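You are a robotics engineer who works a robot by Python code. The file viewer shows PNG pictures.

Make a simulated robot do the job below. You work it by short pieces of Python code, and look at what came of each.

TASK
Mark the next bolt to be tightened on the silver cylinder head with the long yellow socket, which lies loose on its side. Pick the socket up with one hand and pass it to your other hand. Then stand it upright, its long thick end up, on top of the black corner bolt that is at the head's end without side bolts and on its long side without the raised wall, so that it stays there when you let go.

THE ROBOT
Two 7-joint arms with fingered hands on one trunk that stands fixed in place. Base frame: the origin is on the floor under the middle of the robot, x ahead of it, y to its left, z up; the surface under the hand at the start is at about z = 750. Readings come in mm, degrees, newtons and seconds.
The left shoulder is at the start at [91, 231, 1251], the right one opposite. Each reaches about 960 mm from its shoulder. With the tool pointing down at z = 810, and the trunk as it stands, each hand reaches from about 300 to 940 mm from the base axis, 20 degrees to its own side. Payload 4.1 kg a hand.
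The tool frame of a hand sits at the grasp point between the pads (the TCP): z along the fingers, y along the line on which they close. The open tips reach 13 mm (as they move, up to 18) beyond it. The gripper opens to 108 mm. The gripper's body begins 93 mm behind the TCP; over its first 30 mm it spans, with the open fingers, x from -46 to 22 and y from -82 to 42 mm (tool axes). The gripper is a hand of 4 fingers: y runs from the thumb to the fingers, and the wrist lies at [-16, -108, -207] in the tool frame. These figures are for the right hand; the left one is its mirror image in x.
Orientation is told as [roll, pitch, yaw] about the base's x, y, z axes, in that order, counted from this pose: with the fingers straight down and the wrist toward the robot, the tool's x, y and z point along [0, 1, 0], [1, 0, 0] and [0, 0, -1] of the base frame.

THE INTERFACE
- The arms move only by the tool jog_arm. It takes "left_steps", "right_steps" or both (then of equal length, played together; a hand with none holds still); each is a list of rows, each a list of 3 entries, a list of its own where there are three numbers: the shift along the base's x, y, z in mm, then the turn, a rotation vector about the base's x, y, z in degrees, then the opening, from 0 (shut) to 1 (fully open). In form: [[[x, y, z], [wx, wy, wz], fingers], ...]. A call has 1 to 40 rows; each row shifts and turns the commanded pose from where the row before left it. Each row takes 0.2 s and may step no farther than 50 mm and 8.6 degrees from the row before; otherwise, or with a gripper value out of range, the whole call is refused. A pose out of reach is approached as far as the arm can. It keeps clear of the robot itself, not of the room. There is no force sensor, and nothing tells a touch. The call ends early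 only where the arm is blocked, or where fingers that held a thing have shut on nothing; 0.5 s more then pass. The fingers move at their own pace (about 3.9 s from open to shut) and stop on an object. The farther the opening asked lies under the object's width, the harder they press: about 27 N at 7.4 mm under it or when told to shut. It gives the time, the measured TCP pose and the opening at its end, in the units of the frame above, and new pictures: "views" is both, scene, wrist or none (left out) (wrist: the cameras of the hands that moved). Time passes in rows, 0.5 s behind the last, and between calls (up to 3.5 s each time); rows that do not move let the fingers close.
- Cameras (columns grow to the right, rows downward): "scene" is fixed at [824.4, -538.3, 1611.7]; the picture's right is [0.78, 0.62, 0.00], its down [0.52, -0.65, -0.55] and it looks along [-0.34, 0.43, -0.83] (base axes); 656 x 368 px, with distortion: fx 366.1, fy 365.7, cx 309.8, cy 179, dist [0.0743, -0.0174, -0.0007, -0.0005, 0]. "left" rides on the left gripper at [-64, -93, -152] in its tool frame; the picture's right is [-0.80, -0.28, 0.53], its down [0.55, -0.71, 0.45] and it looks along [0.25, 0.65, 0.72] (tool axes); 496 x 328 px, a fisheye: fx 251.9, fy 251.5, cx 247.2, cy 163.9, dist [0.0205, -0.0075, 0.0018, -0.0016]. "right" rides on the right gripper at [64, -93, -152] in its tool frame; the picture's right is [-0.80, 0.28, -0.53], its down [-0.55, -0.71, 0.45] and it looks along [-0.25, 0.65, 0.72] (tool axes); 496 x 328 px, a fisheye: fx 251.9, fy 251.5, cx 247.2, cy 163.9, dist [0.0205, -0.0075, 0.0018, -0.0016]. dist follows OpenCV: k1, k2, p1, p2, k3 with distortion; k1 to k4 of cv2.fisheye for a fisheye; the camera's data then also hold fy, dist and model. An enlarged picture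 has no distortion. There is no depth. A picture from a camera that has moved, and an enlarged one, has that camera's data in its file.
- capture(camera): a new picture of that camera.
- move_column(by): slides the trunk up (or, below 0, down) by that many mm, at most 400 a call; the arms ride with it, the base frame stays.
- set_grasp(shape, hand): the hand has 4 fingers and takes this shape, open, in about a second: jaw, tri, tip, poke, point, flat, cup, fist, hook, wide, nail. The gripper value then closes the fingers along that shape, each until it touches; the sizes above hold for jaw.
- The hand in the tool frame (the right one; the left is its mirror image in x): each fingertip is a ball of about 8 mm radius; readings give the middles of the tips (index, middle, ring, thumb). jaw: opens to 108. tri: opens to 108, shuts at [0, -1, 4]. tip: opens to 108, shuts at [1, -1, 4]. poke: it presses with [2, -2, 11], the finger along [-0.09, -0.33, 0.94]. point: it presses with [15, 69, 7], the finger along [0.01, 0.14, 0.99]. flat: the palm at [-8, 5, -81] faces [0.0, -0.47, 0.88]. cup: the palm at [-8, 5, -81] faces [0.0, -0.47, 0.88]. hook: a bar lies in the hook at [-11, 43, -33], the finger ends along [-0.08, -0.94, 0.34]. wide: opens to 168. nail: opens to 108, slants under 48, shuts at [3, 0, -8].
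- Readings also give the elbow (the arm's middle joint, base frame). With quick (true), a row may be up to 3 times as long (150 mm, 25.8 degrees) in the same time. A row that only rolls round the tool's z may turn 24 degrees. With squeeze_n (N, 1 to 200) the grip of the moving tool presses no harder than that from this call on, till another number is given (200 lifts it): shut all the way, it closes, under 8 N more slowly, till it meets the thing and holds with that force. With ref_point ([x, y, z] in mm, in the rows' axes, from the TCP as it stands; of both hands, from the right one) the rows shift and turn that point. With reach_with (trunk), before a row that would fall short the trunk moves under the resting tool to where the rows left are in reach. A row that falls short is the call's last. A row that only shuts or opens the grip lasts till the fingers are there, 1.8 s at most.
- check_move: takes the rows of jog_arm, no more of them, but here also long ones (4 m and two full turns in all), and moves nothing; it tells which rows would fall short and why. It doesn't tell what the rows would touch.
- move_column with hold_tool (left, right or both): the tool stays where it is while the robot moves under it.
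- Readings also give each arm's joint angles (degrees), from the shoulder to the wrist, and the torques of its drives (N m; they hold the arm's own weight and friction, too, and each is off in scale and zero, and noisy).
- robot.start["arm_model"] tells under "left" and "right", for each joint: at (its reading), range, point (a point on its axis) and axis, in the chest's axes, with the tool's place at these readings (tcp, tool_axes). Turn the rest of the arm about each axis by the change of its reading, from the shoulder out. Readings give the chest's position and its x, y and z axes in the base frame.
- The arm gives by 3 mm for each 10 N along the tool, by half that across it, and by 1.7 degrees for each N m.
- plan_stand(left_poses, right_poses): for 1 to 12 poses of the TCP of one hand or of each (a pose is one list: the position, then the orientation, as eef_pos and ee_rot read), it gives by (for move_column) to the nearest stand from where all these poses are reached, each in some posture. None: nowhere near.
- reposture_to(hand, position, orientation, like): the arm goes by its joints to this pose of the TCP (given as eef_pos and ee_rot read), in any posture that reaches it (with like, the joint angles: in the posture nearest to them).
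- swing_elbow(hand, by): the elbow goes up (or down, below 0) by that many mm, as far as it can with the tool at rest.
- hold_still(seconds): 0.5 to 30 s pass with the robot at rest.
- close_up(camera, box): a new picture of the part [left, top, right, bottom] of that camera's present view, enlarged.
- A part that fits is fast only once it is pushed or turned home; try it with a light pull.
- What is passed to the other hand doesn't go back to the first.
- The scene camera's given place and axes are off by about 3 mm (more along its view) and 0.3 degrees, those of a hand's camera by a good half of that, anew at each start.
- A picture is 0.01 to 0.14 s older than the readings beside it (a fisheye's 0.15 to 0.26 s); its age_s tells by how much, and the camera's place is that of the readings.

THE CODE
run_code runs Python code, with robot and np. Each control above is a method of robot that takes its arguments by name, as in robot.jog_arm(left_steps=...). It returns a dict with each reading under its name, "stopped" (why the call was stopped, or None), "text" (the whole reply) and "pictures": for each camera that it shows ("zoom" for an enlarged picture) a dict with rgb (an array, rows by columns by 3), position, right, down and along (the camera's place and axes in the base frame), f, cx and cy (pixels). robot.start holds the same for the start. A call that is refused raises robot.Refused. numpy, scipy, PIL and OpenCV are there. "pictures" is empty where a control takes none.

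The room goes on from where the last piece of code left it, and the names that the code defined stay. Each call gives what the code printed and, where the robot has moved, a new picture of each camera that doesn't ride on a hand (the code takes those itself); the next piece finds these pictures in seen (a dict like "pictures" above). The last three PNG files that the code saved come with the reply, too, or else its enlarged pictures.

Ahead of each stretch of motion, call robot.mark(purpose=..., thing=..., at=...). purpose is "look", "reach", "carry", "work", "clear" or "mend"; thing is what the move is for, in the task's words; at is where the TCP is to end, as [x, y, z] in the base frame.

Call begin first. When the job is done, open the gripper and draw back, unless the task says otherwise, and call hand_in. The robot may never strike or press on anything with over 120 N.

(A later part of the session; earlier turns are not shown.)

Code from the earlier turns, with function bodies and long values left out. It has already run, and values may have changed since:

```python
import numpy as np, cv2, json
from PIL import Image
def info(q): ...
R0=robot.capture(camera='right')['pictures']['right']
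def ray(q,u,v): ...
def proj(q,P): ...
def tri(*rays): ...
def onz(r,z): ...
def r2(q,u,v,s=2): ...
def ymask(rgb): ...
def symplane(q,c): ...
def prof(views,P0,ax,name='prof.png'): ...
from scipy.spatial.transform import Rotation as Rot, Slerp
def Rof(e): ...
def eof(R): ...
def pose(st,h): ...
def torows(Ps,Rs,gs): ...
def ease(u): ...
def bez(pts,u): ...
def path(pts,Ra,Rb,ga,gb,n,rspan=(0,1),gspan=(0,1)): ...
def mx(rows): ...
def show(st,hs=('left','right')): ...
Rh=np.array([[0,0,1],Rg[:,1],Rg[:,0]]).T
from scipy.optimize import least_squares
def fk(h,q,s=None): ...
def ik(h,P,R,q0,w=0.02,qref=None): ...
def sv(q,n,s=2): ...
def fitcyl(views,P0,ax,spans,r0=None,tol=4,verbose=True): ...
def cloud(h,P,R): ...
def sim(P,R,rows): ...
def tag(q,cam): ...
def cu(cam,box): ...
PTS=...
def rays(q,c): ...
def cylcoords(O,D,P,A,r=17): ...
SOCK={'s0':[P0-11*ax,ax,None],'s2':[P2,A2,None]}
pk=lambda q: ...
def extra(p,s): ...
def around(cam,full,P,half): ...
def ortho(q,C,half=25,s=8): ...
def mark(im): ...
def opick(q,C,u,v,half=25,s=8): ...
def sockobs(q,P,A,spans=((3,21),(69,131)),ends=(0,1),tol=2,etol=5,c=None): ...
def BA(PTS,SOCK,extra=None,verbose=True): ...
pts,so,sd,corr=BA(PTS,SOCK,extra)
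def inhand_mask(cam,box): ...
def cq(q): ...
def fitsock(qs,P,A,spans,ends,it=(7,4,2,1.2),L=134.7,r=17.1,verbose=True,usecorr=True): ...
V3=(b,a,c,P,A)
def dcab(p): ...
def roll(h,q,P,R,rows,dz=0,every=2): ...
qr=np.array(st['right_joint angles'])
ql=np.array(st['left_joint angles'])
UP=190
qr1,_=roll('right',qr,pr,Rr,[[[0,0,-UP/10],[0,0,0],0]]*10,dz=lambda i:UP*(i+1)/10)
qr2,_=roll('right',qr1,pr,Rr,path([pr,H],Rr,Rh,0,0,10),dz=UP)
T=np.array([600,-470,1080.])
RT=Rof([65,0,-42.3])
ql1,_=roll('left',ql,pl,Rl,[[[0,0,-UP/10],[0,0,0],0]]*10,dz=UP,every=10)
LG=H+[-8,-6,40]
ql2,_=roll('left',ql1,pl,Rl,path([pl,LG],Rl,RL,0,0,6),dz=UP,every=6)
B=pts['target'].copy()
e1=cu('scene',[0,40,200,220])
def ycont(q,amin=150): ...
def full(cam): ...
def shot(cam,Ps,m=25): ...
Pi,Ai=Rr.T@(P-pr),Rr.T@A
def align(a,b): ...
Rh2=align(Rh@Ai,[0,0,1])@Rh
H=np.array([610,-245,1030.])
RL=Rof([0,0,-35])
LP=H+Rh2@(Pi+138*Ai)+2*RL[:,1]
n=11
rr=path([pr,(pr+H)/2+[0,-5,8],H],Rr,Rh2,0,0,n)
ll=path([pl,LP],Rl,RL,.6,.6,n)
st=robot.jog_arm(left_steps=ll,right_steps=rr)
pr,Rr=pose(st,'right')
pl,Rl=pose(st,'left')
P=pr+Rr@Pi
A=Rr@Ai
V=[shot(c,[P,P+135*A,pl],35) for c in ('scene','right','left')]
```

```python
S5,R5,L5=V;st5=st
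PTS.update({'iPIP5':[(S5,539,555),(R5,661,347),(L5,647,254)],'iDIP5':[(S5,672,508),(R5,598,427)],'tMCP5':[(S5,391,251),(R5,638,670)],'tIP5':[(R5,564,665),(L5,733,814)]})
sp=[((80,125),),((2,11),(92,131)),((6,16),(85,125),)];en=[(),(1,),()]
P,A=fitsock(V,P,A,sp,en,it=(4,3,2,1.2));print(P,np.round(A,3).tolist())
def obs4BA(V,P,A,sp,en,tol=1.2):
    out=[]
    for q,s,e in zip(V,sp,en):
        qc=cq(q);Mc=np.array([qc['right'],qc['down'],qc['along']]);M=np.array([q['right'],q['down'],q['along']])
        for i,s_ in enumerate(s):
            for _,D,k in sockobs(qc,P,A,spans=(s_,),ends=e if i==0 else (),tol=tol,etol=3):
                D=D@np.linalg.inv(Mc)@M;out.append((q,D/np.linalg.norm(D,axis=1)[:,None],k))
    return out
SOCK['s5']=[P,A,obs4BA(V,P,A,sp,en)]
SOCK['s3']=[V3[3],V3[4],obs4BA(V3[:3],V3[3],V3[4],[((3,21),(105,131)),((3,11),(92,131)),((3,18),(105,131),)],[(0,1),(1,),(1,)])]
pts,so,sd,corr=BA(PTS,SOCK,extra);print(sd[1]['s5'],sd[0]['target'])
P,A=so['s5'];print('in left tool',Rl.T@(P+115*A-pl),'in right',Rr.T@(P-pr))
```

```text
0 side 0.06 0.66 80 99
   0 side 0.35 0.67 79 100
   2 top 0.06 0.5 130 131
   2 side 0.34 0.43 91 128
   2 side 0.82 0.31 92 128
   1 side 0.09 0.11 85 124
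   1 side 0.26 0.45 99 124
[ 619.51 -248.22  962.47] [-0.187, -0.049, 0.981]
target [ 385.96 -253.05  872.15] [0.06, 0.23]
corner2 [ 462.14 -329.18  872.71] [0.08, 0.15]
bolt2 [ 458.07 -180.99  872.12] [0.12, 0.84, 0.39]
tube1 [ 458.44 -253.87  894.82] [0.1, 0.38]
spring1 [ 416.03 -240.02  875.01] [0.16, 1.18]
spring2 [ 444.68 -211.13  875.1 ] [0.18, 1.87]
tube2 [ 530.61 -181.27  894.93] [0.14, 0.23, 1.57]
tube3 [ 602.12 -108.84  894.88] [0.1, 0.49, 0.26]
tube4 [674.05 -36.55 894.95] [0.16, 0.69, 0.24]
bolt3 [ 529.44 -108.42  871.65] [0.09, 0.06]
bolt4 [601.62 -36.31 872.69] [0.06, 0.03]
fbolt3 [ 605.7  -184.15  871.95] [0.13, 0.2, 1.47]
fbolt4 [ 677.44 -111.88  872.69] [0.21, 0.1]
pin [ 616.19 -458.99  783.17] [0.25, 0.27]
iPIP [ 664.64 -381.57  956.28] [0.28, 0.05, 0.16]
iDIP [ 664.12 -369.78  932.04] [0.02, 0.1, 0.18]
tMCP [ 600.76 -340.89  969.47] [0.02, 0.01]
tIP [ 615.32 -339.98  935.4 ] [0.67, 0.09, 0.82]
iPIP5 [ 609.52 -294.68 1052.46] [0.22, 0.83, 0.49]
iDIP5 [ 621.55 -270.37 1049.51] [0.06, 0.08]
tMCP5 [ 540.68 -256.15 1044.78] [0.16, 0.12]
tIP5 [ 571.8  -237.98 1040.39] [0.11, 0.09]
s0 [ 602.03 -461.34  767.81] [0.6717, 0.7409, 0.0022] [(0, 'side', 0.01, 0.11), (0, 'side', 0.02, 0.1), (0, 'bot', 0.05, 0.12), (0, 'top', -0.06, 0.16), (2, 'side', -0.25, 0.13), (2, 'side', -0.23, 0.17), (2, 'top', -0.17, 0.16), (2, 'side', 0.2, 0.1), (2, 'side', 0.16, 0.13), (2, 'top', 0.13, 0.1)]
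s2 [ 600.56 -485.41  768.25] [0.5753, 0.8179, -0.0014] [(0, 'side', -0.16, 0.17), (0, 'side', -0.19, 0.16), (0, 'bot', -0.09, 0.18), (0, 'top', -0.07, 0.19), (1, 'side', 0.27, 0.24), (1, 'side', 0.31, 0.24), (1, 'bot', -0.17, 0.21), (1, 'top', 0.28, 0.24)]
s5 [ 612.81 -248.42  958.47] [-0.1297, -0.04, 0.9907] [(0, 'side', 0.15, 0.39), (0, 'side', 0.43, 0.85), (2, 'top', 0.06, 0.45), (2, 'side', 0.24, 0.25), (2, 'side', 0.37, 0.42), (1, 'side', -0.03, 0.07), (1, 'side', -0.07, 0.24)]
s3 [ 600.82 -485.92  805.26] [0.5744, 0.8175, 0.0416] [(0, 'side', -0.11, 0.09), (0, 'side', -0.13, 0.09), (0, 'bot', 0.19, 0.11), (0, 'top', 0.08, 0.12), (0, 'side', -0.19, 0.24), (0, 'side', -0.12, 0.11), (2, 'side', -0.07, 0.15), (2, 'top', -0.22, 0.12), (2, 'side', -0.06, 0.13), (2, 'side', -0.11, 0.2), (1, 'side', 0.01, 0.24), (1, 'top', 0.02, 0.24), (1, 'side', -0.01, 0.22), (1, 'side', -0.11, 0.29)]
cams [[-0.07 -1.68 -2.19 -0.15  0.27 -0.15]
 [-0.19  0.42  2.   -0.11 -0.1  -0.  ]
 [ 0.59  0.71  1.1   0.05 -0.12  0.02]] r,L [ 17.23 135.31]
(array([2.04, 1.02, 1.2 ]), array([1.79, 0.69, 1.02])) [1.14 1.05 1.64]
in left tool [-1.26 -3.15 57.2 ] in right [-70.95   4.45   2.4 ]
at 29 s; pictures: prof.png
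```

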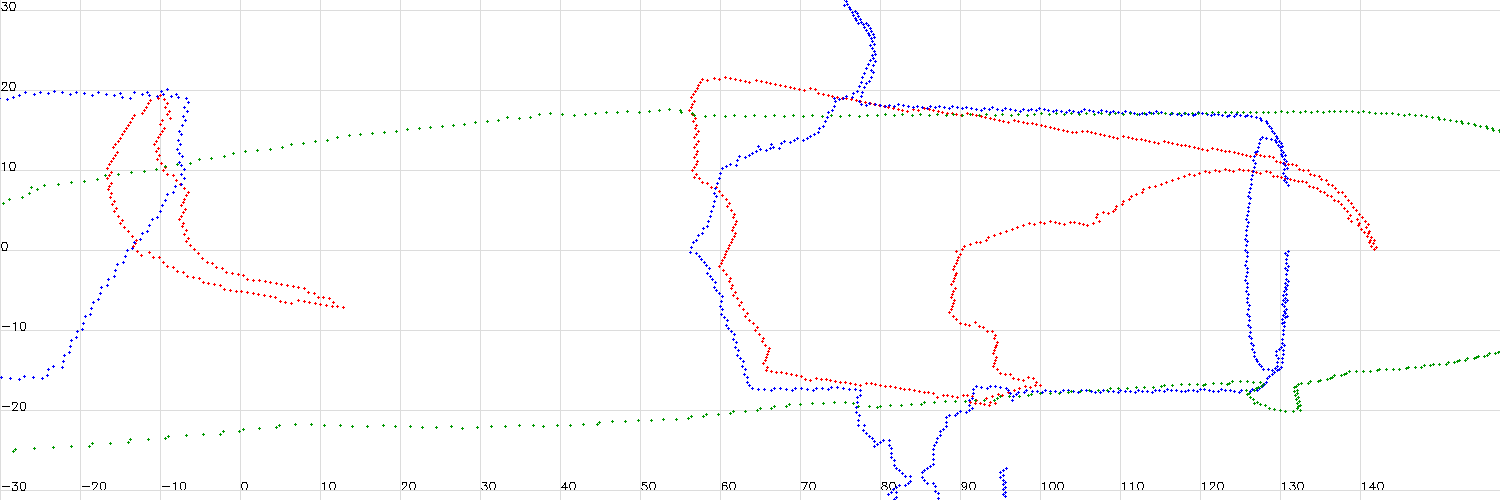

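```python
del SOCK['s5']
pts,so,sd,corr=BA(PTS,SOCK,extra,verbose=False);print(pts['target'])
def ycont(q,amin=60):
    I=q['rgb'].astype(float);R_,G_,B_=I[...,0]+1e-3,I[...,1],I[...,2]
    m=((R_>70)&(B_/R_<.45)&(G_/R_>.38)&((G_/R_<.68)|((R_>160)&(G_/R_<.88)))).astype(np.uint8)
    m=cv2.morphologyEx(m,cv2.MORPH_OPEN,np.ones((3,3),np.uint8))
    cs,_=cv2.findContours(m,cv2.RETR_EXTERNAL,cv2.CHAIN_APPROX_NONE)
    return np.vstack([c[:,0] for c in cs if cv2.contourArea(c)>amin]).astype(float)
LOBES=[np.array([(0,16.0),(.35,16.85),(1.2,17.2),(23.5,17.2),(27,16.4),(32,13),(37,10.4)]),np.array([(57,12),(58.5,17.2),(60,18),(62.5,18),(66,17.2)]),np.array([(60,17.2),(134.3,17.2),(135,16.9),(135.3,16.2)]),np.array([(37,10.4),(57,10.4)])]
PH=np.radians(np.arange(-90,90.1,3));NX,NY=np.cos(PH),np.sin(PH)
def sdist(o,D,P,A):
    rho,t,_,sn=cylcoords(np.tile(o,(len(D),1)),D,P,A);cs2=1-sn**2
    k=np.sqrt(NX[None]**2+NY[None]**2*cs2[:,None]);ny=NY[None]*sn[:,None]
    base=abs(rho)[:,None]*NX[None]+t[:,None]*ny
    return np.min([(base-(ny[...,None]*l[:,0]+k[...,None]*l[:,1]).max(2)).max(1) for l in LOBES],0)
def fit2(V,P,A,it=(4,2.5,1.5,1,.7),name='fit',usecorr=True):
    qs=[cq(q) if usecorr else q for q in V];cs=[ycont(q)[::2] for q in qs];Ds=[rays(q,c) for q,c in zip(qs,cs)]
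    px=[.5*np.linalg.norm(q['position']-P-70*A)/q['f'] for q in qs]
    for tol in it:
        sel=[abs(sdist(q['position'],D,P,A)+p)<tol for q,D,p in zip(qs,Ds,px)]
        e1=np.cross(A,[.3,-.5,.2]);e1/=np.linalg.norm(e1);e2=np.cross(A,e1)
        def un(x):
            a=A+(x[3]*e1+x[4]*e2)/100;a/=np.linalg.norm(a);return P+70*A+x[:3]-70*a,a
        def f(x):
            p,a=un(x);return np.concatenate([.05*x]+[sdist(q['position'],D[m],p,a)+k for q,D,m,k in zip(qs,Ds,sel,px) if m.any()])
        s=least_squares(f,np.zeros(5),loss='cauchy',f_scale=tol/4);P,A=un(s.x)
    ims=[]
    for q,c,D,p in zip(qs,cs,Ds,px):
        e=sdist(q['position'],D,P,A)+p;m=abs(e)<it[-1];print('  cam',q['cam'],m.sum(),'/',len(m),round(e[m].mean(),2),round(e[m].std(),2))
        im=q['rgb'].copy()
        h,w=im.shape[:2];M=np.zeros((h,w),np.uint8);th=np.linspace(0,2*np.pi,60)
        for l in LOBES:
            Q=np.vstack([P+s_*A+r_*(np.outer(np.cos(th),e1)+np.outer(np.sin(th),e2)) for s_,r_ in l])
            cv2.fillConvexPoly(M,cv2.convexHull(np.round(proj(q,Q)).astype(np.int32)),1)
        cv2.drawContours(im,cv2.findContours(M,cv2.RETR_EXTERNAL,cv2.CHAIN_APPROX_NONE)[0],-1,(0,120,255),1)
        for (u,v),g in zip(c,m): im[int(v),int(u)]=(0,255,0) if g else (255,0,0)
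        ims.append(cv2.copyMakeBorder(im,0,496-h,0,0,0))
    Image.fromarray(np.hstack(ims)).save(name+'.png')
    return P,A
P,A=fit2(V,pr+Rr@Pi,Rr@Ai);print(P,np.round(A,3).tolist())
print('in left tool',Rl.T@(P+115*A-pl),'in right',Rr.T@(P-pr))
```

```text
[ 386.31 -251.73  872.57]
  cam 0 126 / 260 -0.03 0.24
  cam 2 109 / 310 0.18 0.33
  cam 1 204 / 432 0.05 0.29
[ 604.32 -247.99  950.49] [-0.02, -0.035, 0.999]
in left tool [ 1.92 -0.37 64.2 ] in right [-79.04  -2.22  -2.69]
at 29 s; pictures: fit.png
```

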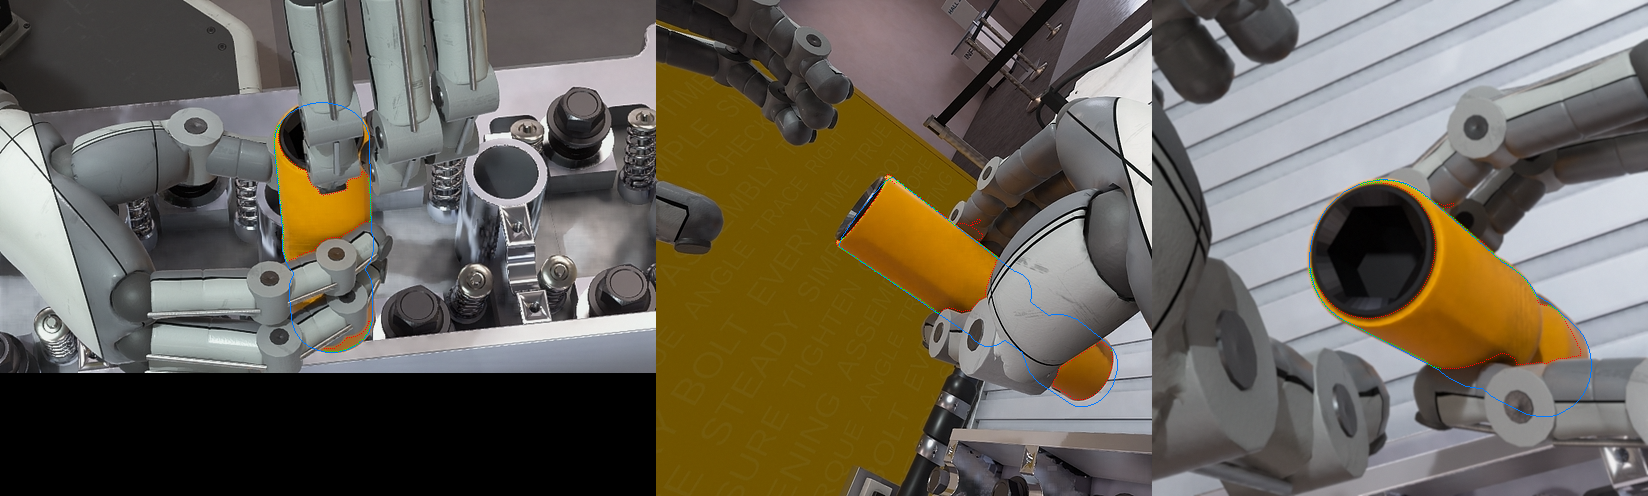

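```python
def ycs(q,amin=60):
    I=q['rgb'].astype(float);R_,G_,B_=I[...,0]+1e-3,I[...,1],I[...,2]
    m=((R_>70)&(B_/R_<.55)&(G_/R_>.38)&(((G_/R_<.68)&(B_/R_<.45))|((B_/R_>.15)&(R_>110)&(G_/R_<.8))|((R_>160)&(G_/R_<.88)))).astype(np.uint8)
    m=cv2.morphologyEx(m,cv2.MORPH_OPEN,np.ones((3,3),np.uint8))
    cs,_=cv2.findContours(m,cv2.RETR_EXTERNAL,cv2.CHAIN_APPROX_NONE)
    return [c[:,0].astype(float) for c in cs if cv2.contourArea(c)>amin]
def prays(q,c):
    D=np.c_[(c[:,0]-q['cx'])/q['f'],(c[:,1]-q['cy'])/q['f'],np.ones(len(c))]@np.array([q['right'],q['down'],q['along']]);return D/np.linalg.norm(D,axis=1)[:,None]
from scipy.ndimage import uniform_filter1d, minimum_filter1d
def select(q,P,A,tol,nmax=80):
    qc=cq(q);out=[];mm=np.linalg.norm(q['position']-P-70*A)/q['f'];h,w=q['rgb'].shape[:2]
    if 'cs' not in q: q['cs']=ycs(q)
    for c in q['cs']:
        D=prays(qc,c);e=sdist(qc['position'],D,P,A);es=uniform_filter1d(e,5,mode='wrap');k=6
        arc=np.linalg.norm(np.roll(D,k,0)-np.roll(D,-k,0),axis=1)*mm*q['f']+1e-6
        g=(abs(np.roll(es,k)-np.roll(es,-k))/arc<.1+.05*tol)&(abs(e)<tol)&(c[:,0]>1)&(c[:,1]>1)&(c[:,0]<w-2)&(c[:,1]<h-2)
        out.append(c[minimum_filter1d(g.astype(int),7,mode='wrap')>0])
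    c=np.vstack(out)
    return c[np.linspace(0,len(c)-1,min(len(c),nmax)).astype(int)] if len(c) else c
def overlay(V,P,A,name,tol=.8):
    ims=[];e1=np.cross(A,[.3,-.5,.2]);e1/=np.linalg.norm(e1);e2=np.cross(A,e1)
    for q in V:
        im=q['rgb'].copy();qc=cq(q)
        h,w=im.shape[:2];M=np.zeros((h,w),np.uint8);th=np.linspace(0,2*np.pi,60)
        for l in LOBES:
            Q=np.vstack([P+s_*A+r_*(np.outer(np.cos(th),e1)+np.outer(np.sin(th),e2)) for s_,r_ in l])
            cv2.fillConvexPoly(M,cv2.convexHull(np.round(proj(qc,Q)).astype(np.int32)),1)
        cv2.drawContours(im,cv2.findContours(M,cv2.RETR_EXTERNAL,cv2.CHAIN_APPROX_NONE)[0],-1,(0,120,255),1)
        for u,v in select(q,P,A,tol,2000): im[int(v),int(u)]=(0,255,0)
        ims.append(cv2.copyMakeBorder(im,0,496-h,0,0,0))
    Image.fromarray(np.hstack(ims)).save(name+'.png')
def fit3(V,P,A,it=(5,3.5,2.5,1.5,1),name='fit',free=.5):
    qs=[cq(q) for q in V];off=np.zeros((len(V),3))
    for tol in it:
        Ds=[prays(qc,select(q,P-o,A,tol,150)) for q,qc,o in zip(V,qs,off)]
        px=[.5*np.linalg.norm(q['position']-P-70*A)/q['f'] for q in qs]
        e1=np.cross(A,[.3,-.5,.2]);e1/=np.linalg.norm(e1);e2=np.cross(A,e1)
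        def un(x):
            a=A+(x[3]*e1+x[4]*e2)/100;a/=np.linalg.norm(a);return P+70*A+x[:3]-70*a,a
        def f(x):
            p,a=un(x);return np.concatenate([.05*x[:5],.3*x[5:]/free,.3*x[5:]/free]+[sdist(q['position']+o,D,p,a)+k for q,D,k,o in zip(qs,Ds,px,x[5:].reshape(-1,3)) if len(D)])
        s=least_squares(f,np.r_[np.zeros(5),off.ravel()],loss='soft_l1',f_scale=max(tol/5,.3),max_nfev=30);P,A=un(s.x);off=s.x[5:].reshape(-1,3)
    for q,D,k,o in zip(qs,Ds,px,off):
        e=sdist(q['position']+o,D,P,A)+k;print('  cam',q['cam'],len(D),round(e.mean(),2),round(e.std(),2),o)
    if name: overlay(V,P,A,name)
    return P,A
for idx in ([0,1,2],[1,2],[0,1]):
    P,A=fit3([V[i] for i in idx],pr+Rr@Pi,Rr@Ai,name='fit' if len(idx)==3 else None);print(P,np.round(A,3).tolist())
    print('in left tool',Rl.T@(P+115*A-pl),'in right',Rr.T@(P-pr))
```

```text
cam 0 150 0.09 0.22 [ 0.26  0.05 -0.37]
  cam 2 150 -0.01 0.19 [-5.24 -1.46  3.81]
  cam 1 150 -0.01 0.32 [ 0.32  0.8  -0.22]
[ 605.7  -249.17  952.14] [-0.037, -0.018, 0.999]
in left tool [ 2.19 -1.29 62.56] in right [-77.41  -0.38  -2.7 ]
  cam 2 150 0.21 0.49 [-1.35 -0.43  2.98]
  cam 1 150 0.05 0.33 [ 1.34  0.43 -3.01]
[ 609.8  -248.39  951.52] [-0.073, -0.029, 0.997]
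in left tool [ 1.77 -1.05 63.44] in right [-77.94   2.12   0.65]
  cam 0 150 0.12 0.23 [ 3.1   0.26 -0.91]
  cam 2 150 -0.01 0.17 [-3.22 -0.26  0.9 ]
[ 607.78 -248.03  949.22] [-0.038, -0.017, 0.999]
in left tool [ 4.36 -0.37 65.48] in right [-80.25   0.35  -0.34]
at 29 s; pictures: fit.png
```

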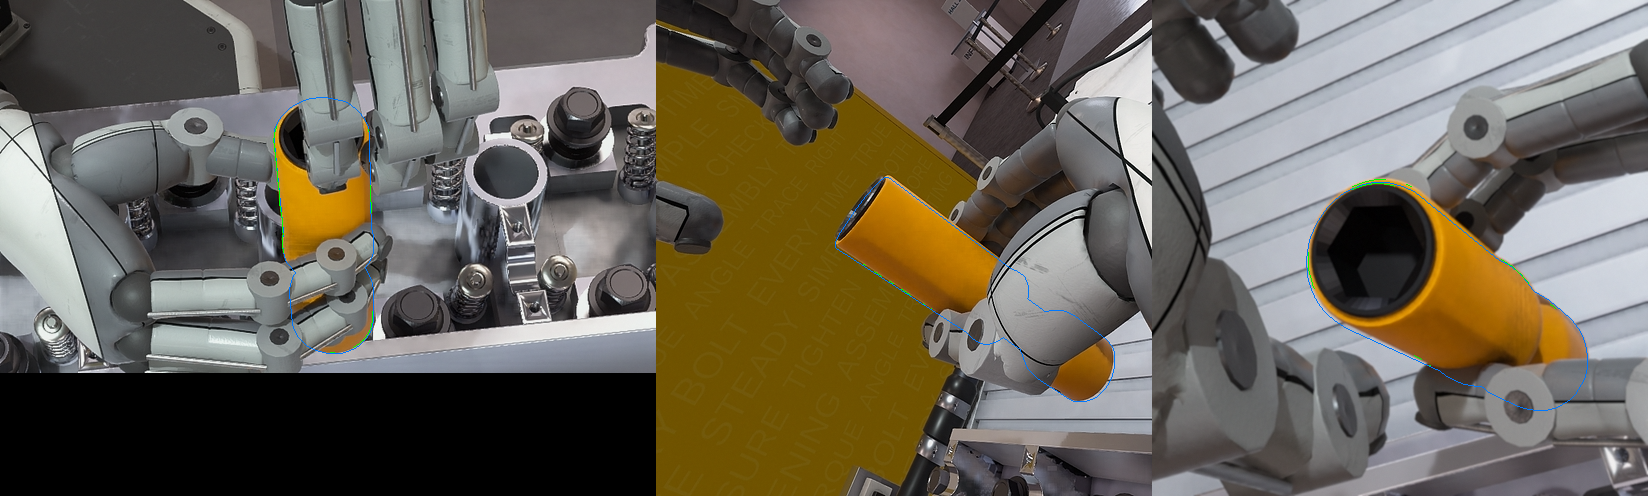

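```python
V5=(V,np.array([605.5,-248.7,951.5]),np.array([-.035,-.024,.999]))
LG=pl+Rl@[1.0,0,0];LG[2]=1069
rows=path([pl,LG],Rl,RL,.6,.5,6,gspan=(.3,1))+[[[0,0,0],[0,0,0],0]]*2
assert 'every row is in reach' in robot.check_move(left_steps=rows)['text']
robot.mark(purpose='reach',thing='long yellow socket, its long thick end',at=LG.tolist())
st=robot.jog_arm(left_steps=rows);show(st)
pr,Rr=pose(st,'right');pl,Rl=pose(st,'left')
P,A=V5[1:]
V=[shot(c,[P,P+135*A,pl],35) for c in ('scene','right','left')]
for q,nm in zip(V,'srl'): sv(q,nm)
```

```text
t 33.1 stopped None chest [9.7, -7.7, 1405.5]
  left eef_pos [601.3, -251.3, 1070.5]
  left ee_rot [-0.1, -0.1, -35.1]
  left gripper_width 26.1
  left fingertips [[-8.9, 22.4, 4.4], [10.0, 20.7, 3.9], [26.6, 14.8, 0.0], [1.1, -21.3, 1.5]]
  left joint angles [91.7, 6.8, -90.3, 66.3, -116.7, 48.2, -122.3]
  left joint torques [23.52, 5.55, 6.63, -1.04, 0.54, -0.95, -0.17]
  left elbow [462.9, 136.1, 1407.2]
  right eef_pos [609.4, -244.6, 1029.1]
  right ee_rot [87.9, -0.7, -42.0]
  right gripper_width 24.1
  right fingertips [[8.8, 17.9, 4.3], [-8.9, 18.2, 3.2], [-27.1, 14.2, -0.4], [-1.7, -19.7, 2.3]]
  right joint angles [-7.8, 13.1, -11.6, 99.9, -12.6, -0.8, 111.8]
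  right joint torques [10.04, 4.11, 1.91, 10.17, -1.18, 1.68, 0.16]
  right elbow [44.6, -321.1, 1030.2]
at 33 s; pictures: scene, s.png, r.png, l.png
```

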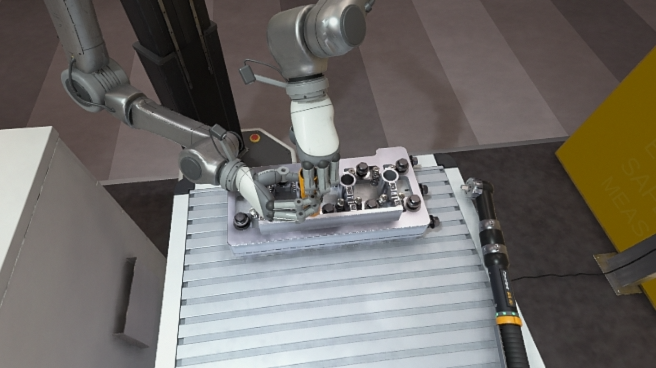

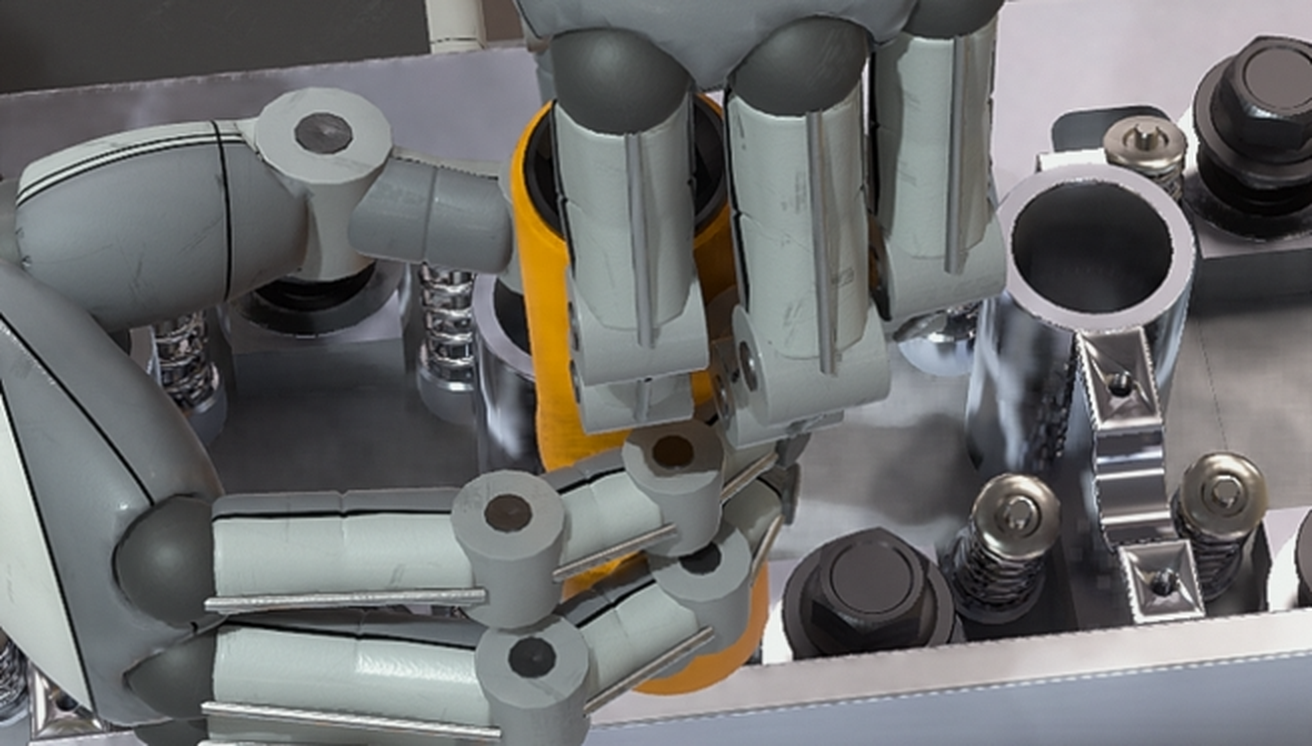

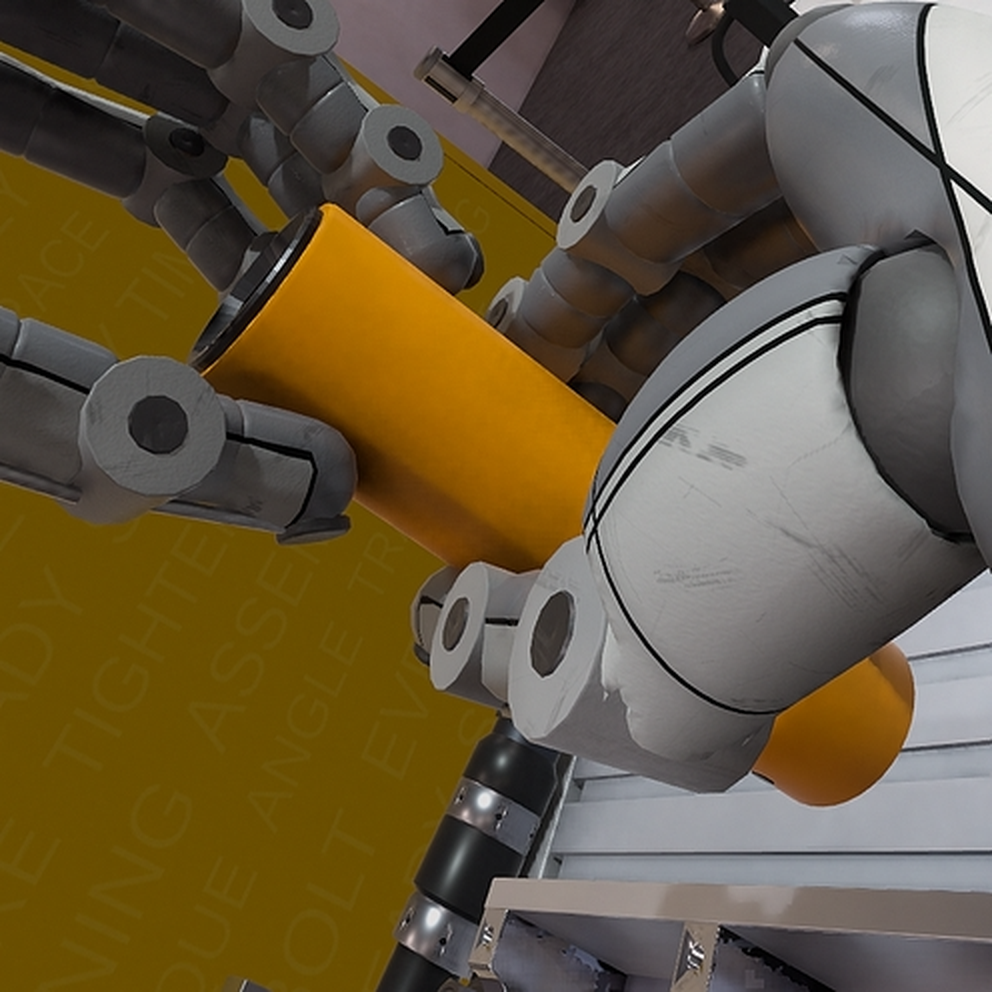

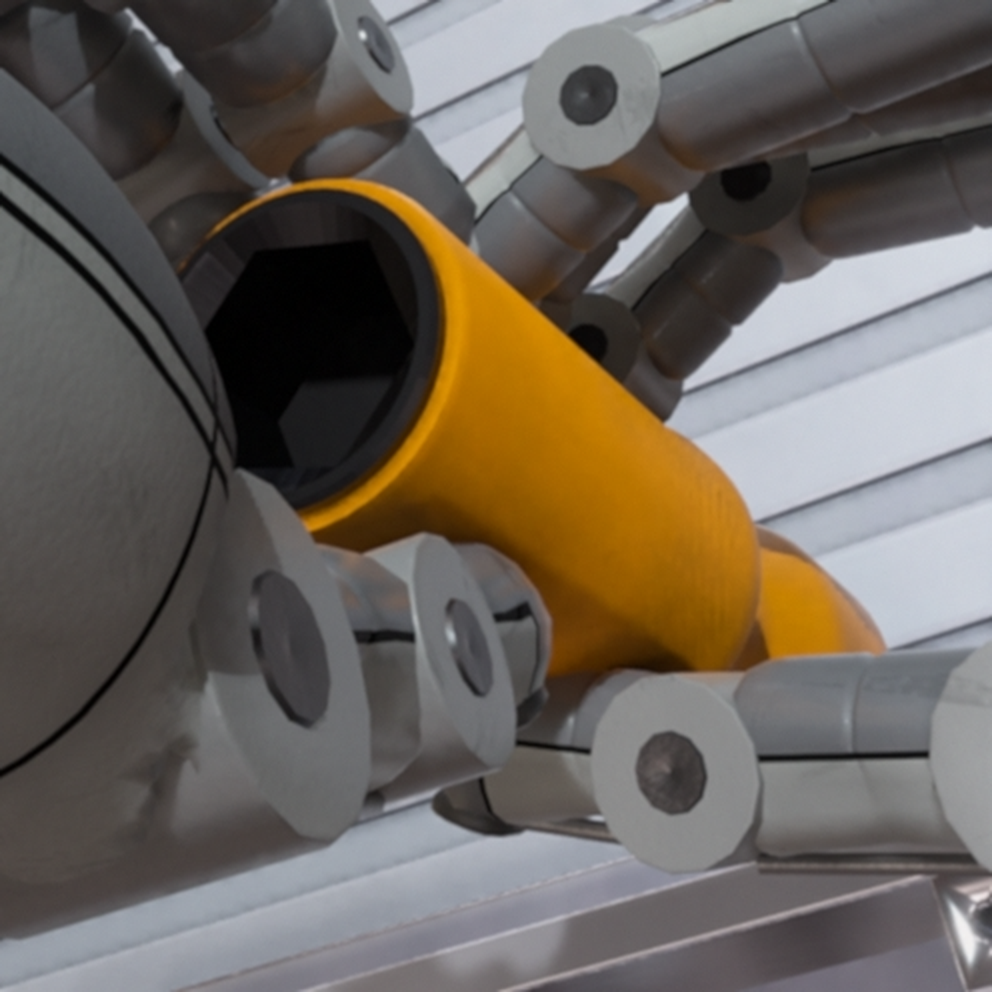

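```python
V6=V
P6,A6=fit3(V6,P,A,name=None);print(P6,np.round(A6,3).tolist(),Rl.T@(P6+115*A6-pl))
robot.mark(purpose='clear',thing='long yellow socket, right hand lets go',at=pr.tolist())
st=robot.jog_arm(right_steps=[[[0,0,0],[0,0,0],.31]]);show(st)
pr,Rr=pose(st,'right');pl,Rl=pose(st,'left')
V=[shot(c,[P,P+135*A,pl],35) for c in ('scene','right','left')]
P7,A7=fit3(V,P6,A6);print(P7,np.round(A7,3).tolist(),Rl.T@(P7+115*A7-pl))
for q,nm in zip(V[1:],'rl'): sv(q,nm)
```

```text
cam 0 150 0.02 0.16 [ 2.72 -0.12 -1.55]
  cam 2 150 0.02 0.18 [-4.08 -0.47  1.42]
  cam 1 150 -0.01 0.25 [0.01 1.16 0.  ]
[ 607.83 -247.44  949.04] [-0.028, -0.05, 0.998] [0.39 3.74 6.65]
t 34.4 stopped None chest [9.7, -7.7, 1405.5]
  left eef_pos [601.7, -251.7, 1070.3]
  left ee_rot [-0.1, -0.2, -35.1]
  left gripper_width 25.2
  left fingertips [[-10.0, 20.8, 4.0], [10.0, 20.7, 3.9], [26.6, 14.8, 0.0], [1.1, -21.3, 1.5]]
  left joint angles [91.6, 6.7, -90.4, 66.3, -116.9, 48.0, -122.1]
  left joint torques [23.47, 5.94, 6.3, 0.09, 0.7, -0.67, -0.17]
  left elbow [462.9, 136.1, 1407.2]
  right eef_pos [608.8, -244.5, 1029.4]
  right ee_rot [87.8, -0.6, -42.3]
  right gripper_width 34.8
  right fingertips [[9.3, 23.6, 4.8], [-8.6, 23.0, 3.5], [-26.7, 19.5, -1.3], [-1.9, -25.0, 2.2]]
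  right joint angles [-7.8, 13.0, -11.6, 100.0, -12.7, -0.9, 111.8]
  right joint torques [9.91, 3.62, 2.67, 10.04, -1.25, 1.22, 0.04]
  right elbow [46.5, -319.2, 1030.9]
  cam 0 150 0.03 0.16 [ 1.53 -0.06 -1.64]
  cam 2 150 0.03 0.2 [-5.01 -0.77  1.9 ]
  cam 1 150 -0.0 0.22 [ 0.02  1.87 -0.01]
[ 608.45 -249.36  948.85] [-0.04, -0.042, 0.998] [-0.79  3.23  6.65]
at 34 s; pictures: scene, fit.png, r.png, l.png
```

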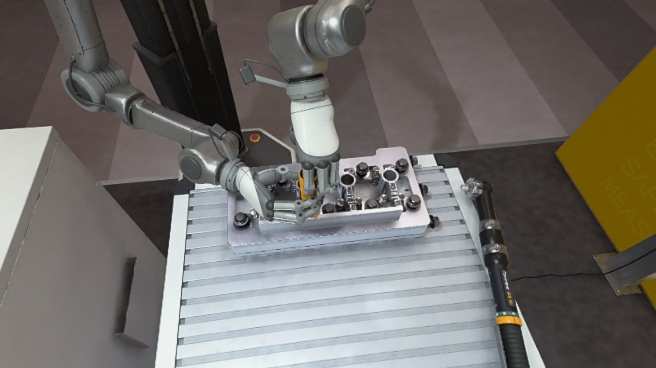

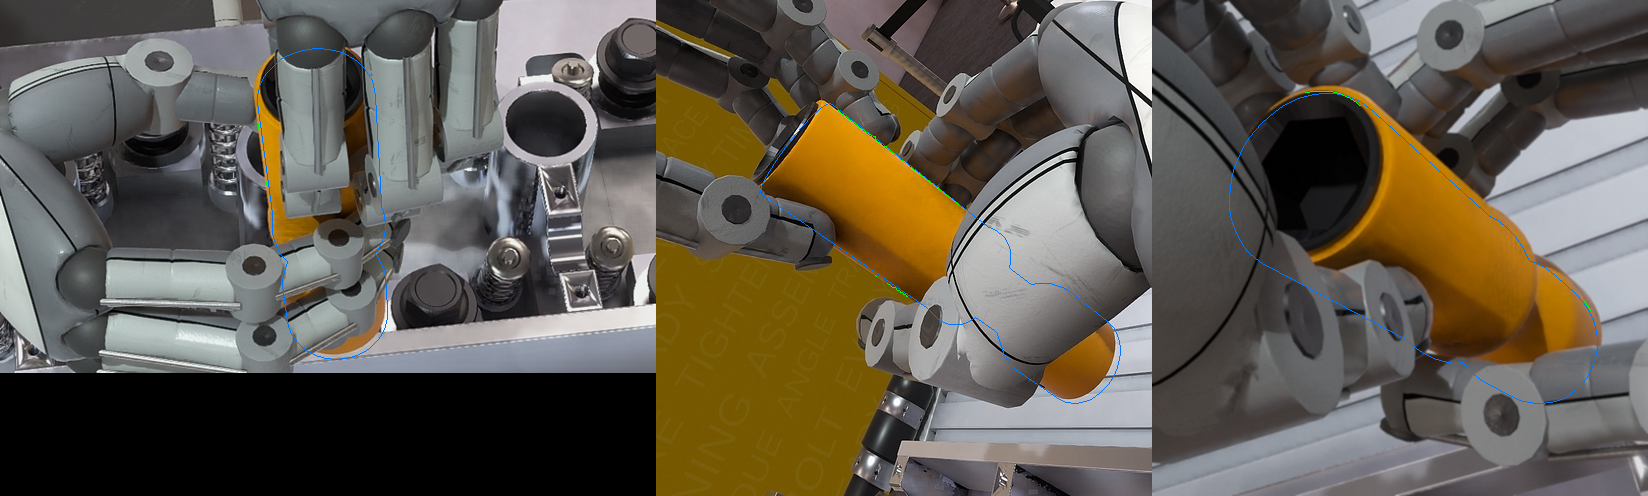

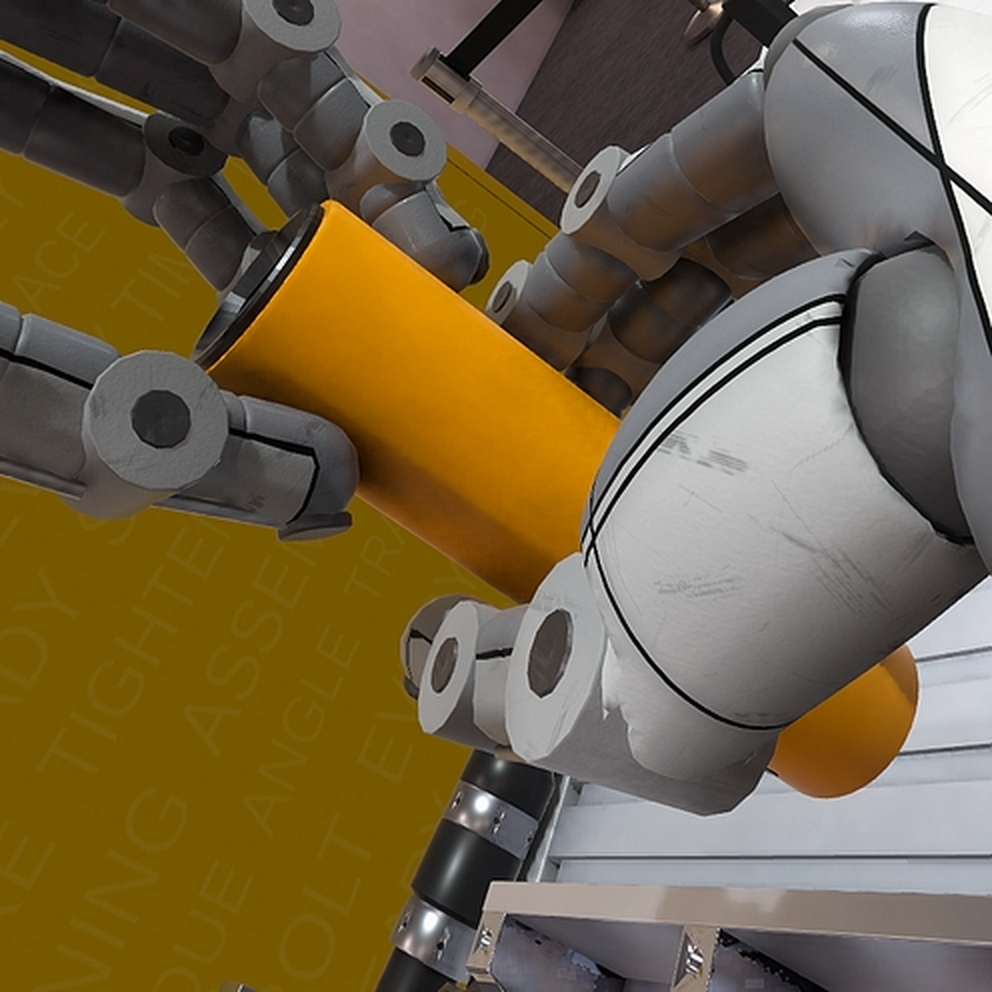

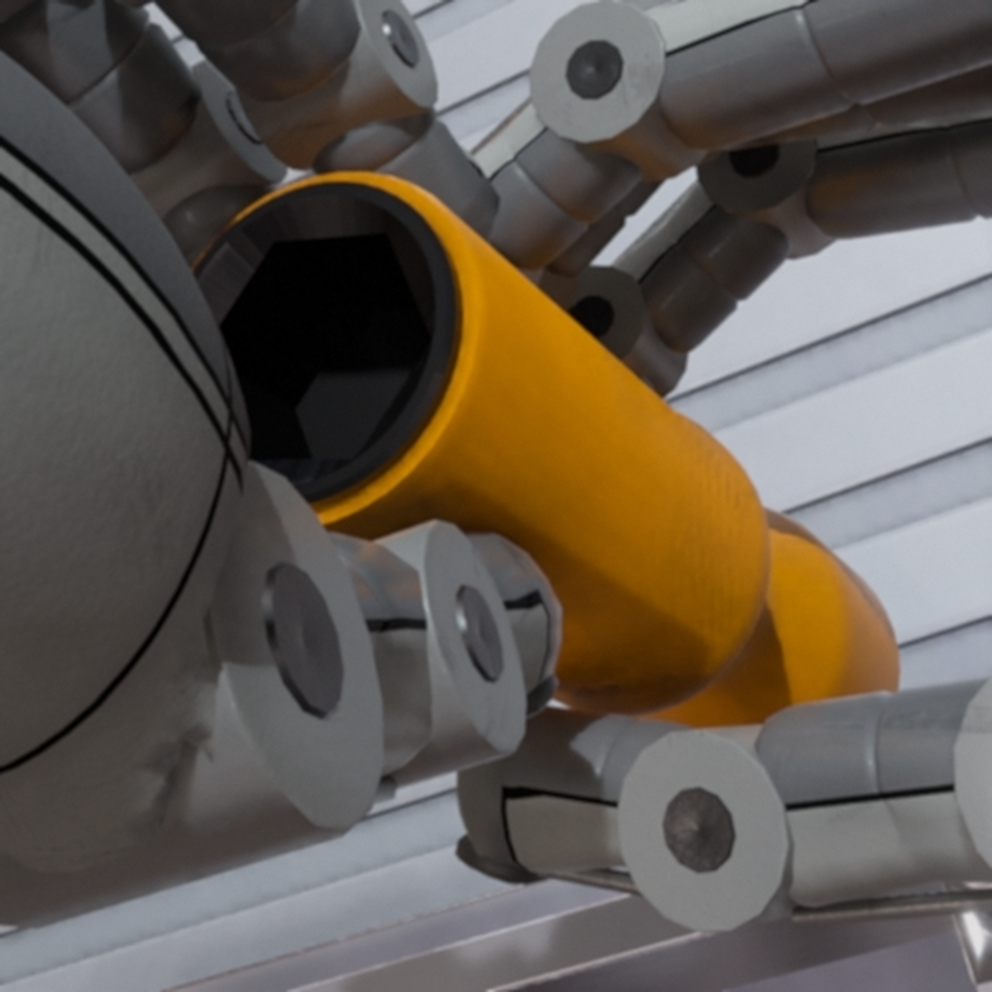

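```python
V7=V
T=np.array([440,-480,1040.]);RT=Rof([58,0,-3])
rr=[[[0,0,0],[0,0,0],.5]]+path([pr,pr-110*Rr[:,2]+[0,0,-15],T],Rr,RT,.55,.8,15,rspan=(.3,1),gspan=(0,.4))
print(mx(rr))
q,mn=roll('right',np.array(st['right_joint angles']),pr,Rr,rr,every=2)
el=fk('right',q)[2];print(np.round(el),[round(dcab(p)) for p in el])
print(robot.check_move(right_steps=rr)['text'])
def camat(h,P,R,like):
    s=1 if h=='right' else -1;q=dict(like)
    q['position']=P+R@[64*s,-93,-152]
    q['right']=R@([-.8,.28,-.53] if s>0 else [-.8,-.28,.53]);q['down']=R@[-.55*s,-.71,.45];q['along']=R@[-.25*s,.65,.72];return q
B=pts['target'].copy()
print(proj(camat('right',T,RT,R0),[B,B+[0,0,70],B+[0,0,160]]))
```

```text
(np.float64(25.024796465834367), np.float64(5.795847231799224))
[ 603. -251. 1029.] [ 88.  -1. -42.] [ -9.  14. -11. 100. -12.  -0. 112.] [  41. -326. 1032.] 0.0 146
[ 586. -271. 1027.] [ 88.  -1. -42.] [-11.  16. -11. 102. -11.   1. 113.] [  24. -341. 1037.] 0.0 134
[ 563. -299. 1026.] [ 87.  -1. -41.] [-14.  21. -10. 103. -10.   4. 115.] [   3. -371. 1050.] 0.0 119
[ 537. -334. 1026.] [ 82.  -2. -35.] [-16.  34. -13. 104.  -7.   8. 119.] [ -10. -447. 1091.] 0.0 132
[ 508. -374. 1028.] [ 76.  -3. -26.] [-18.  49. -15. 102.  -5.  15. 122.] [ -11. -521. 1155.] 0.0 195
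[ 481. -415. 1032.] [ 68.  -3. -17.] [-19.  62. -18.  98.  -5.  25. 125.] [  -0. -572. 1224.] 0.0 264
[ 457. -453. 1036.] [62. -1. -9.] [-19.  72. -20.  93.  -6.  34. 126.] [  15. -599. 1278.] 0.0 318
[ 440. -480. 1040.] [58.  0. -3.] [-19.  77. -22.  89.  -8.  41. 126.] [  26. -610. 1309.] 0.0 349
[[  71. -167. 1405.]
 [  64. -240. 1406.]
 [  45. -351. 1383.]
 [  26. -610. 1309.]
 [ 102. -642. 1236.]
 [ 316. -654. 1142.]
 [ 351. -619. 1119.]] [531, 496, 436, 349, 276, 196, 200]
every row is in reach
right fingertips at the last pose, as now bent (base frame): [[464.0, -473.0, 1046.0], [464.0, -483.0, 1030.0], [459.0, -496.0, 1018.0], [416.0, -478.0, 1037.0]]
[[152.64 300.53]
 [122.17 283.  ]
 [ 74.74 251.02]]
at 34 s; pictures: scene
```

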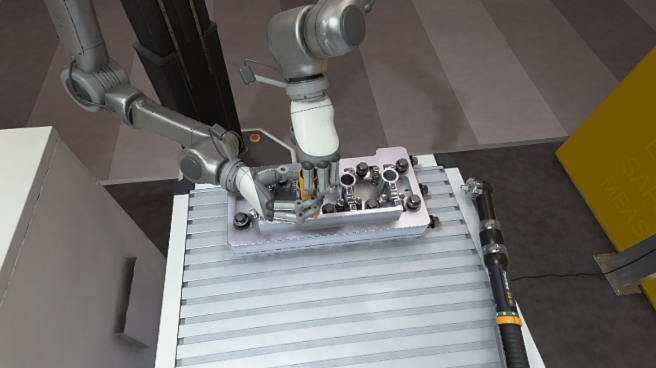

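```python
T=np.array([440,-470,1040.]);RT=Rof([58,0,3])
rr=[[[0,0,0],[0,0,0],.5]]+path([pr,pr-110*Rr[:,2]+[0,0,-10],T],Rr,RT,.55,.8,15,rspan=(.25,1),gspan=(0,.4))
q,mn=roll('right',np.array(st['right_joint angles']),pr,Rr,rr,every=0);print(mn,mx(rr))
assert mn>110 and 'every row is in reach' in robot.check_move(right_steps=rr)['text']
robot.mark(purpose='clear',thing='long yellow socket, right hand draws back',at=T.tolist())
st=robot.jog_arm(right_steps=rr);show(st)
pr,Rr=pose(st,'right');pl,Rl=pose(st,'left')
V=[shot(c,[P7,P7+135*A7],30) for c in ('scene','right','left')]
P8,A8=fit3(V,P7,A7);print(P8,np.round(A8,3).tolist(),Rl.T@(P8+115*A8-pl));V8=V
Rf8=full('right');sv(Rf8,'r')
```

```text
113.55728604020376 (np.float64(24.14101840592939), np.float64(5.951020365327266))
t 38.5 stopped None chest [8.9, -8.6, 1406.8]
  left eef_pos [602.1, -253.4, 1068.0]
  left ee_rot [0.0, -0.1, -35.1]
  left gripper_width 25.2
  left fingertips [[-8.7, 22.3, 4.2], [10.0, 20.7, 3.9], [26.6, 14.8, 0.0], [0.9, -21.0, 3.5]]
  left joint angles [91.3, 6.8, -90.5, 66.3, -116.9, 47.9, -122.2]
  left joint torques [25.3, 6.4, 7.65, -0.25, 0.63, -0.92, -0.16]
  left elbow [462.0, 132.1, 1407.7]
  right eef_pos [440.4, -471.0, 1040.8]
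  right ee_rot [58.4, -0.3, 3.1]
  right gripper_width 88.4
  right fingertips [[9.4, 50.8, 4.3], [-9.7, 50.8, 4.2], [-27.3, 50.3, 0.3], [-5.8, -50.9, 2.8]]
  right joint angles [-13.4, 77.6, -27.3, 86.1, -9.2, 46.6, 125.7]
  right joint torques [6.42, 19.99, 8.62, 1.64, 0.53, 0.32, 0.07]
  right elbow [46.1, -611.8, 1310.8]
  cam 0 150 -0.03 0.2 [-0.05 -0.23  0.06]
  cam 2 150 0.18 0.29 [ 4.15  0.79 -0.14]
  cam 1 150 -0.04 0.21 [-1.05 -0.24  0.08]
[ 606.02 -248.12  950.33] [-0.033, -0.048, 0.998] [-0.09  0.24  2.86]
at 39 s; pictures: scene, fit.png, r.png
```

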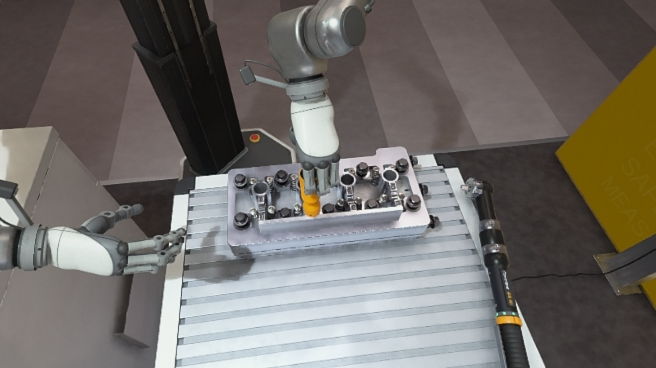

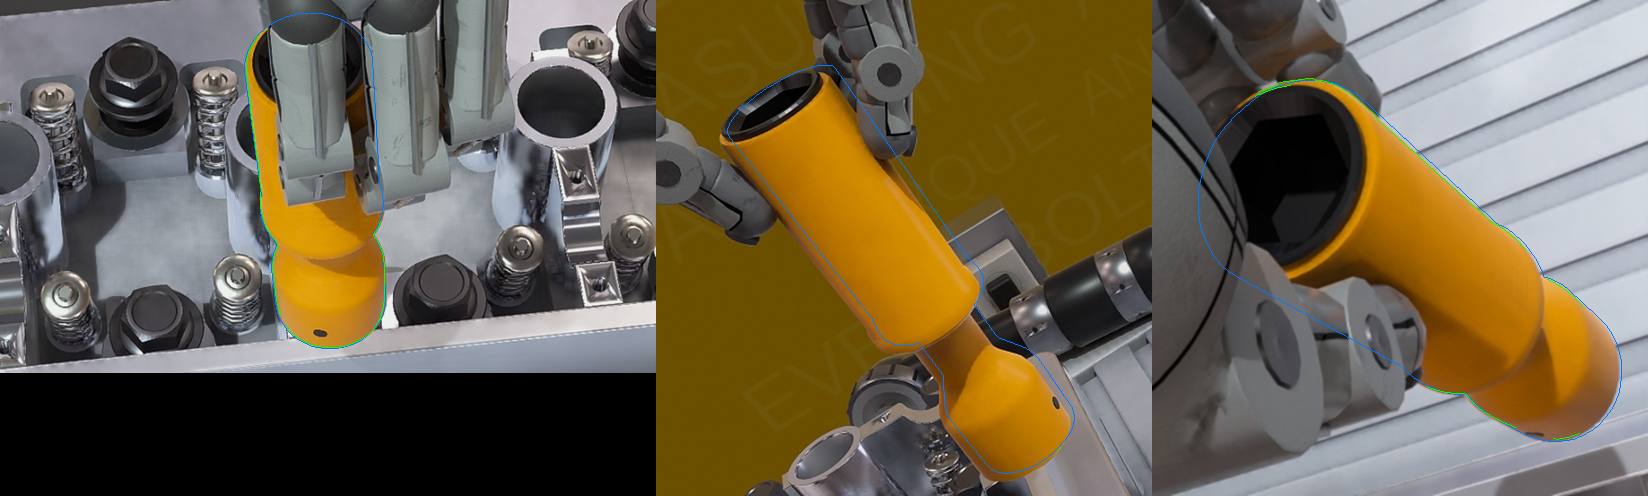

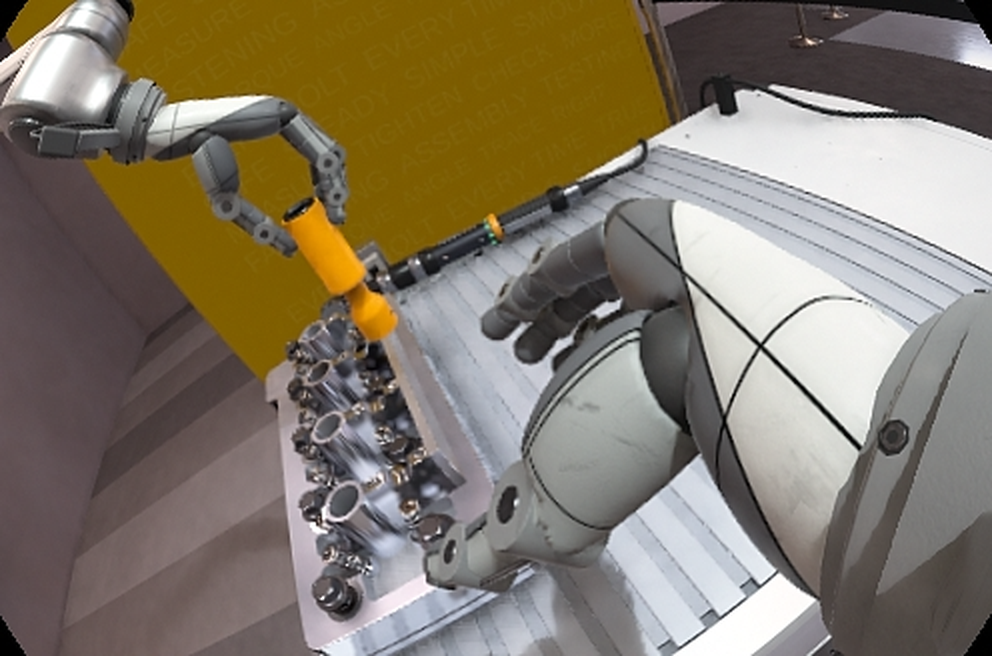

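```python
u_=(pts['bolt4']-pts['target'])/3;v_=pts['fbolt3']-pts['bolt3']
BOLT={}
for i,k in enumerate(['target','bolt2','bolt3','bolt4','bolt5']): BOLT[k]=pts['target']+i*u_
for i,k in enumerate(['corner2','fbolt2','fbolt3','fbolt4','fbolt5']): BOLT[k]=pts['target']+i*u_+v_
def findbolt(q,C,rng_=7):
    qc=cq(q);im=ortho(qc,C,20,8);g=np.log(cv2.cvtColor(im,cv2.COLOR_RGB2GRAY).astype(np.float32)+12)
    d=np.clip(cv2.GaussianBlur(g,(0,0),5)-cv2.GaussianBlur(g,(0,0),1.5),-.06,.06)
    y,x=np.mgrid[-80:81,-80:81];r=np.hypot(x,y)/8
    ring=np.exp(-((r-7.8)/.25)**2).astype(np.float32);ring/=ring.sum();disc=(r<6.3).astype(np.float32);disc/=disc.sum()
    S=cv2.filter2D(d,-1,ring)-cv2.filter2D(abs(d),-1,disc)
    k=int(rng_*8);W=S[160-k:160+k,160-k:160+k];v,u=np.unravel_index(W.argmax(),W.shape);u+=160-k;v+=160-k
    o=opick(qc,C,u,v,20,8);im=mark(im);cv2.circle(im,(int(u),int(v)),80,(0,255,0),1);cv2.putText(im,'%.3f'%W.max(),(5,20),0,.6,(255,255,0),2)
    return (q,o[1],o[2]),W.max(),im
def boltobs(cams,keys,name='bolts'):
    out={};ims=[]
    for cam in cams:
        f=full(cam);h,w=f['rgb'].shape[:2]
        for k in keys:
            u,v=proj(f,BOLT[k])[0]
            if not(12<u<w-12 and 12<v<h-12): continue
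            q=shot(cam,[BOLT[k]],24);o,s,im=findbolt(q,BOLT[k]);out[cam,k]=(o,s)
            cv2.putText(im,cam+' '+k,(5,310),0,.6,(255,255,0),2);ims.append(im)
    while len(ims)%5: ims.append(0*ims[0])
    Image.fromarray(np.vstack([np.hstack(ims[i:i+5]) for i in range(0,len(ims),5)])).save(name+'.png')
    return out
BO8=boltobs(['scene','right','left'],['target','bolt2','bolt3','corner2','fbolt2','fbolt3'])
```

```text
at 39 s; pictures: bolts.png
```

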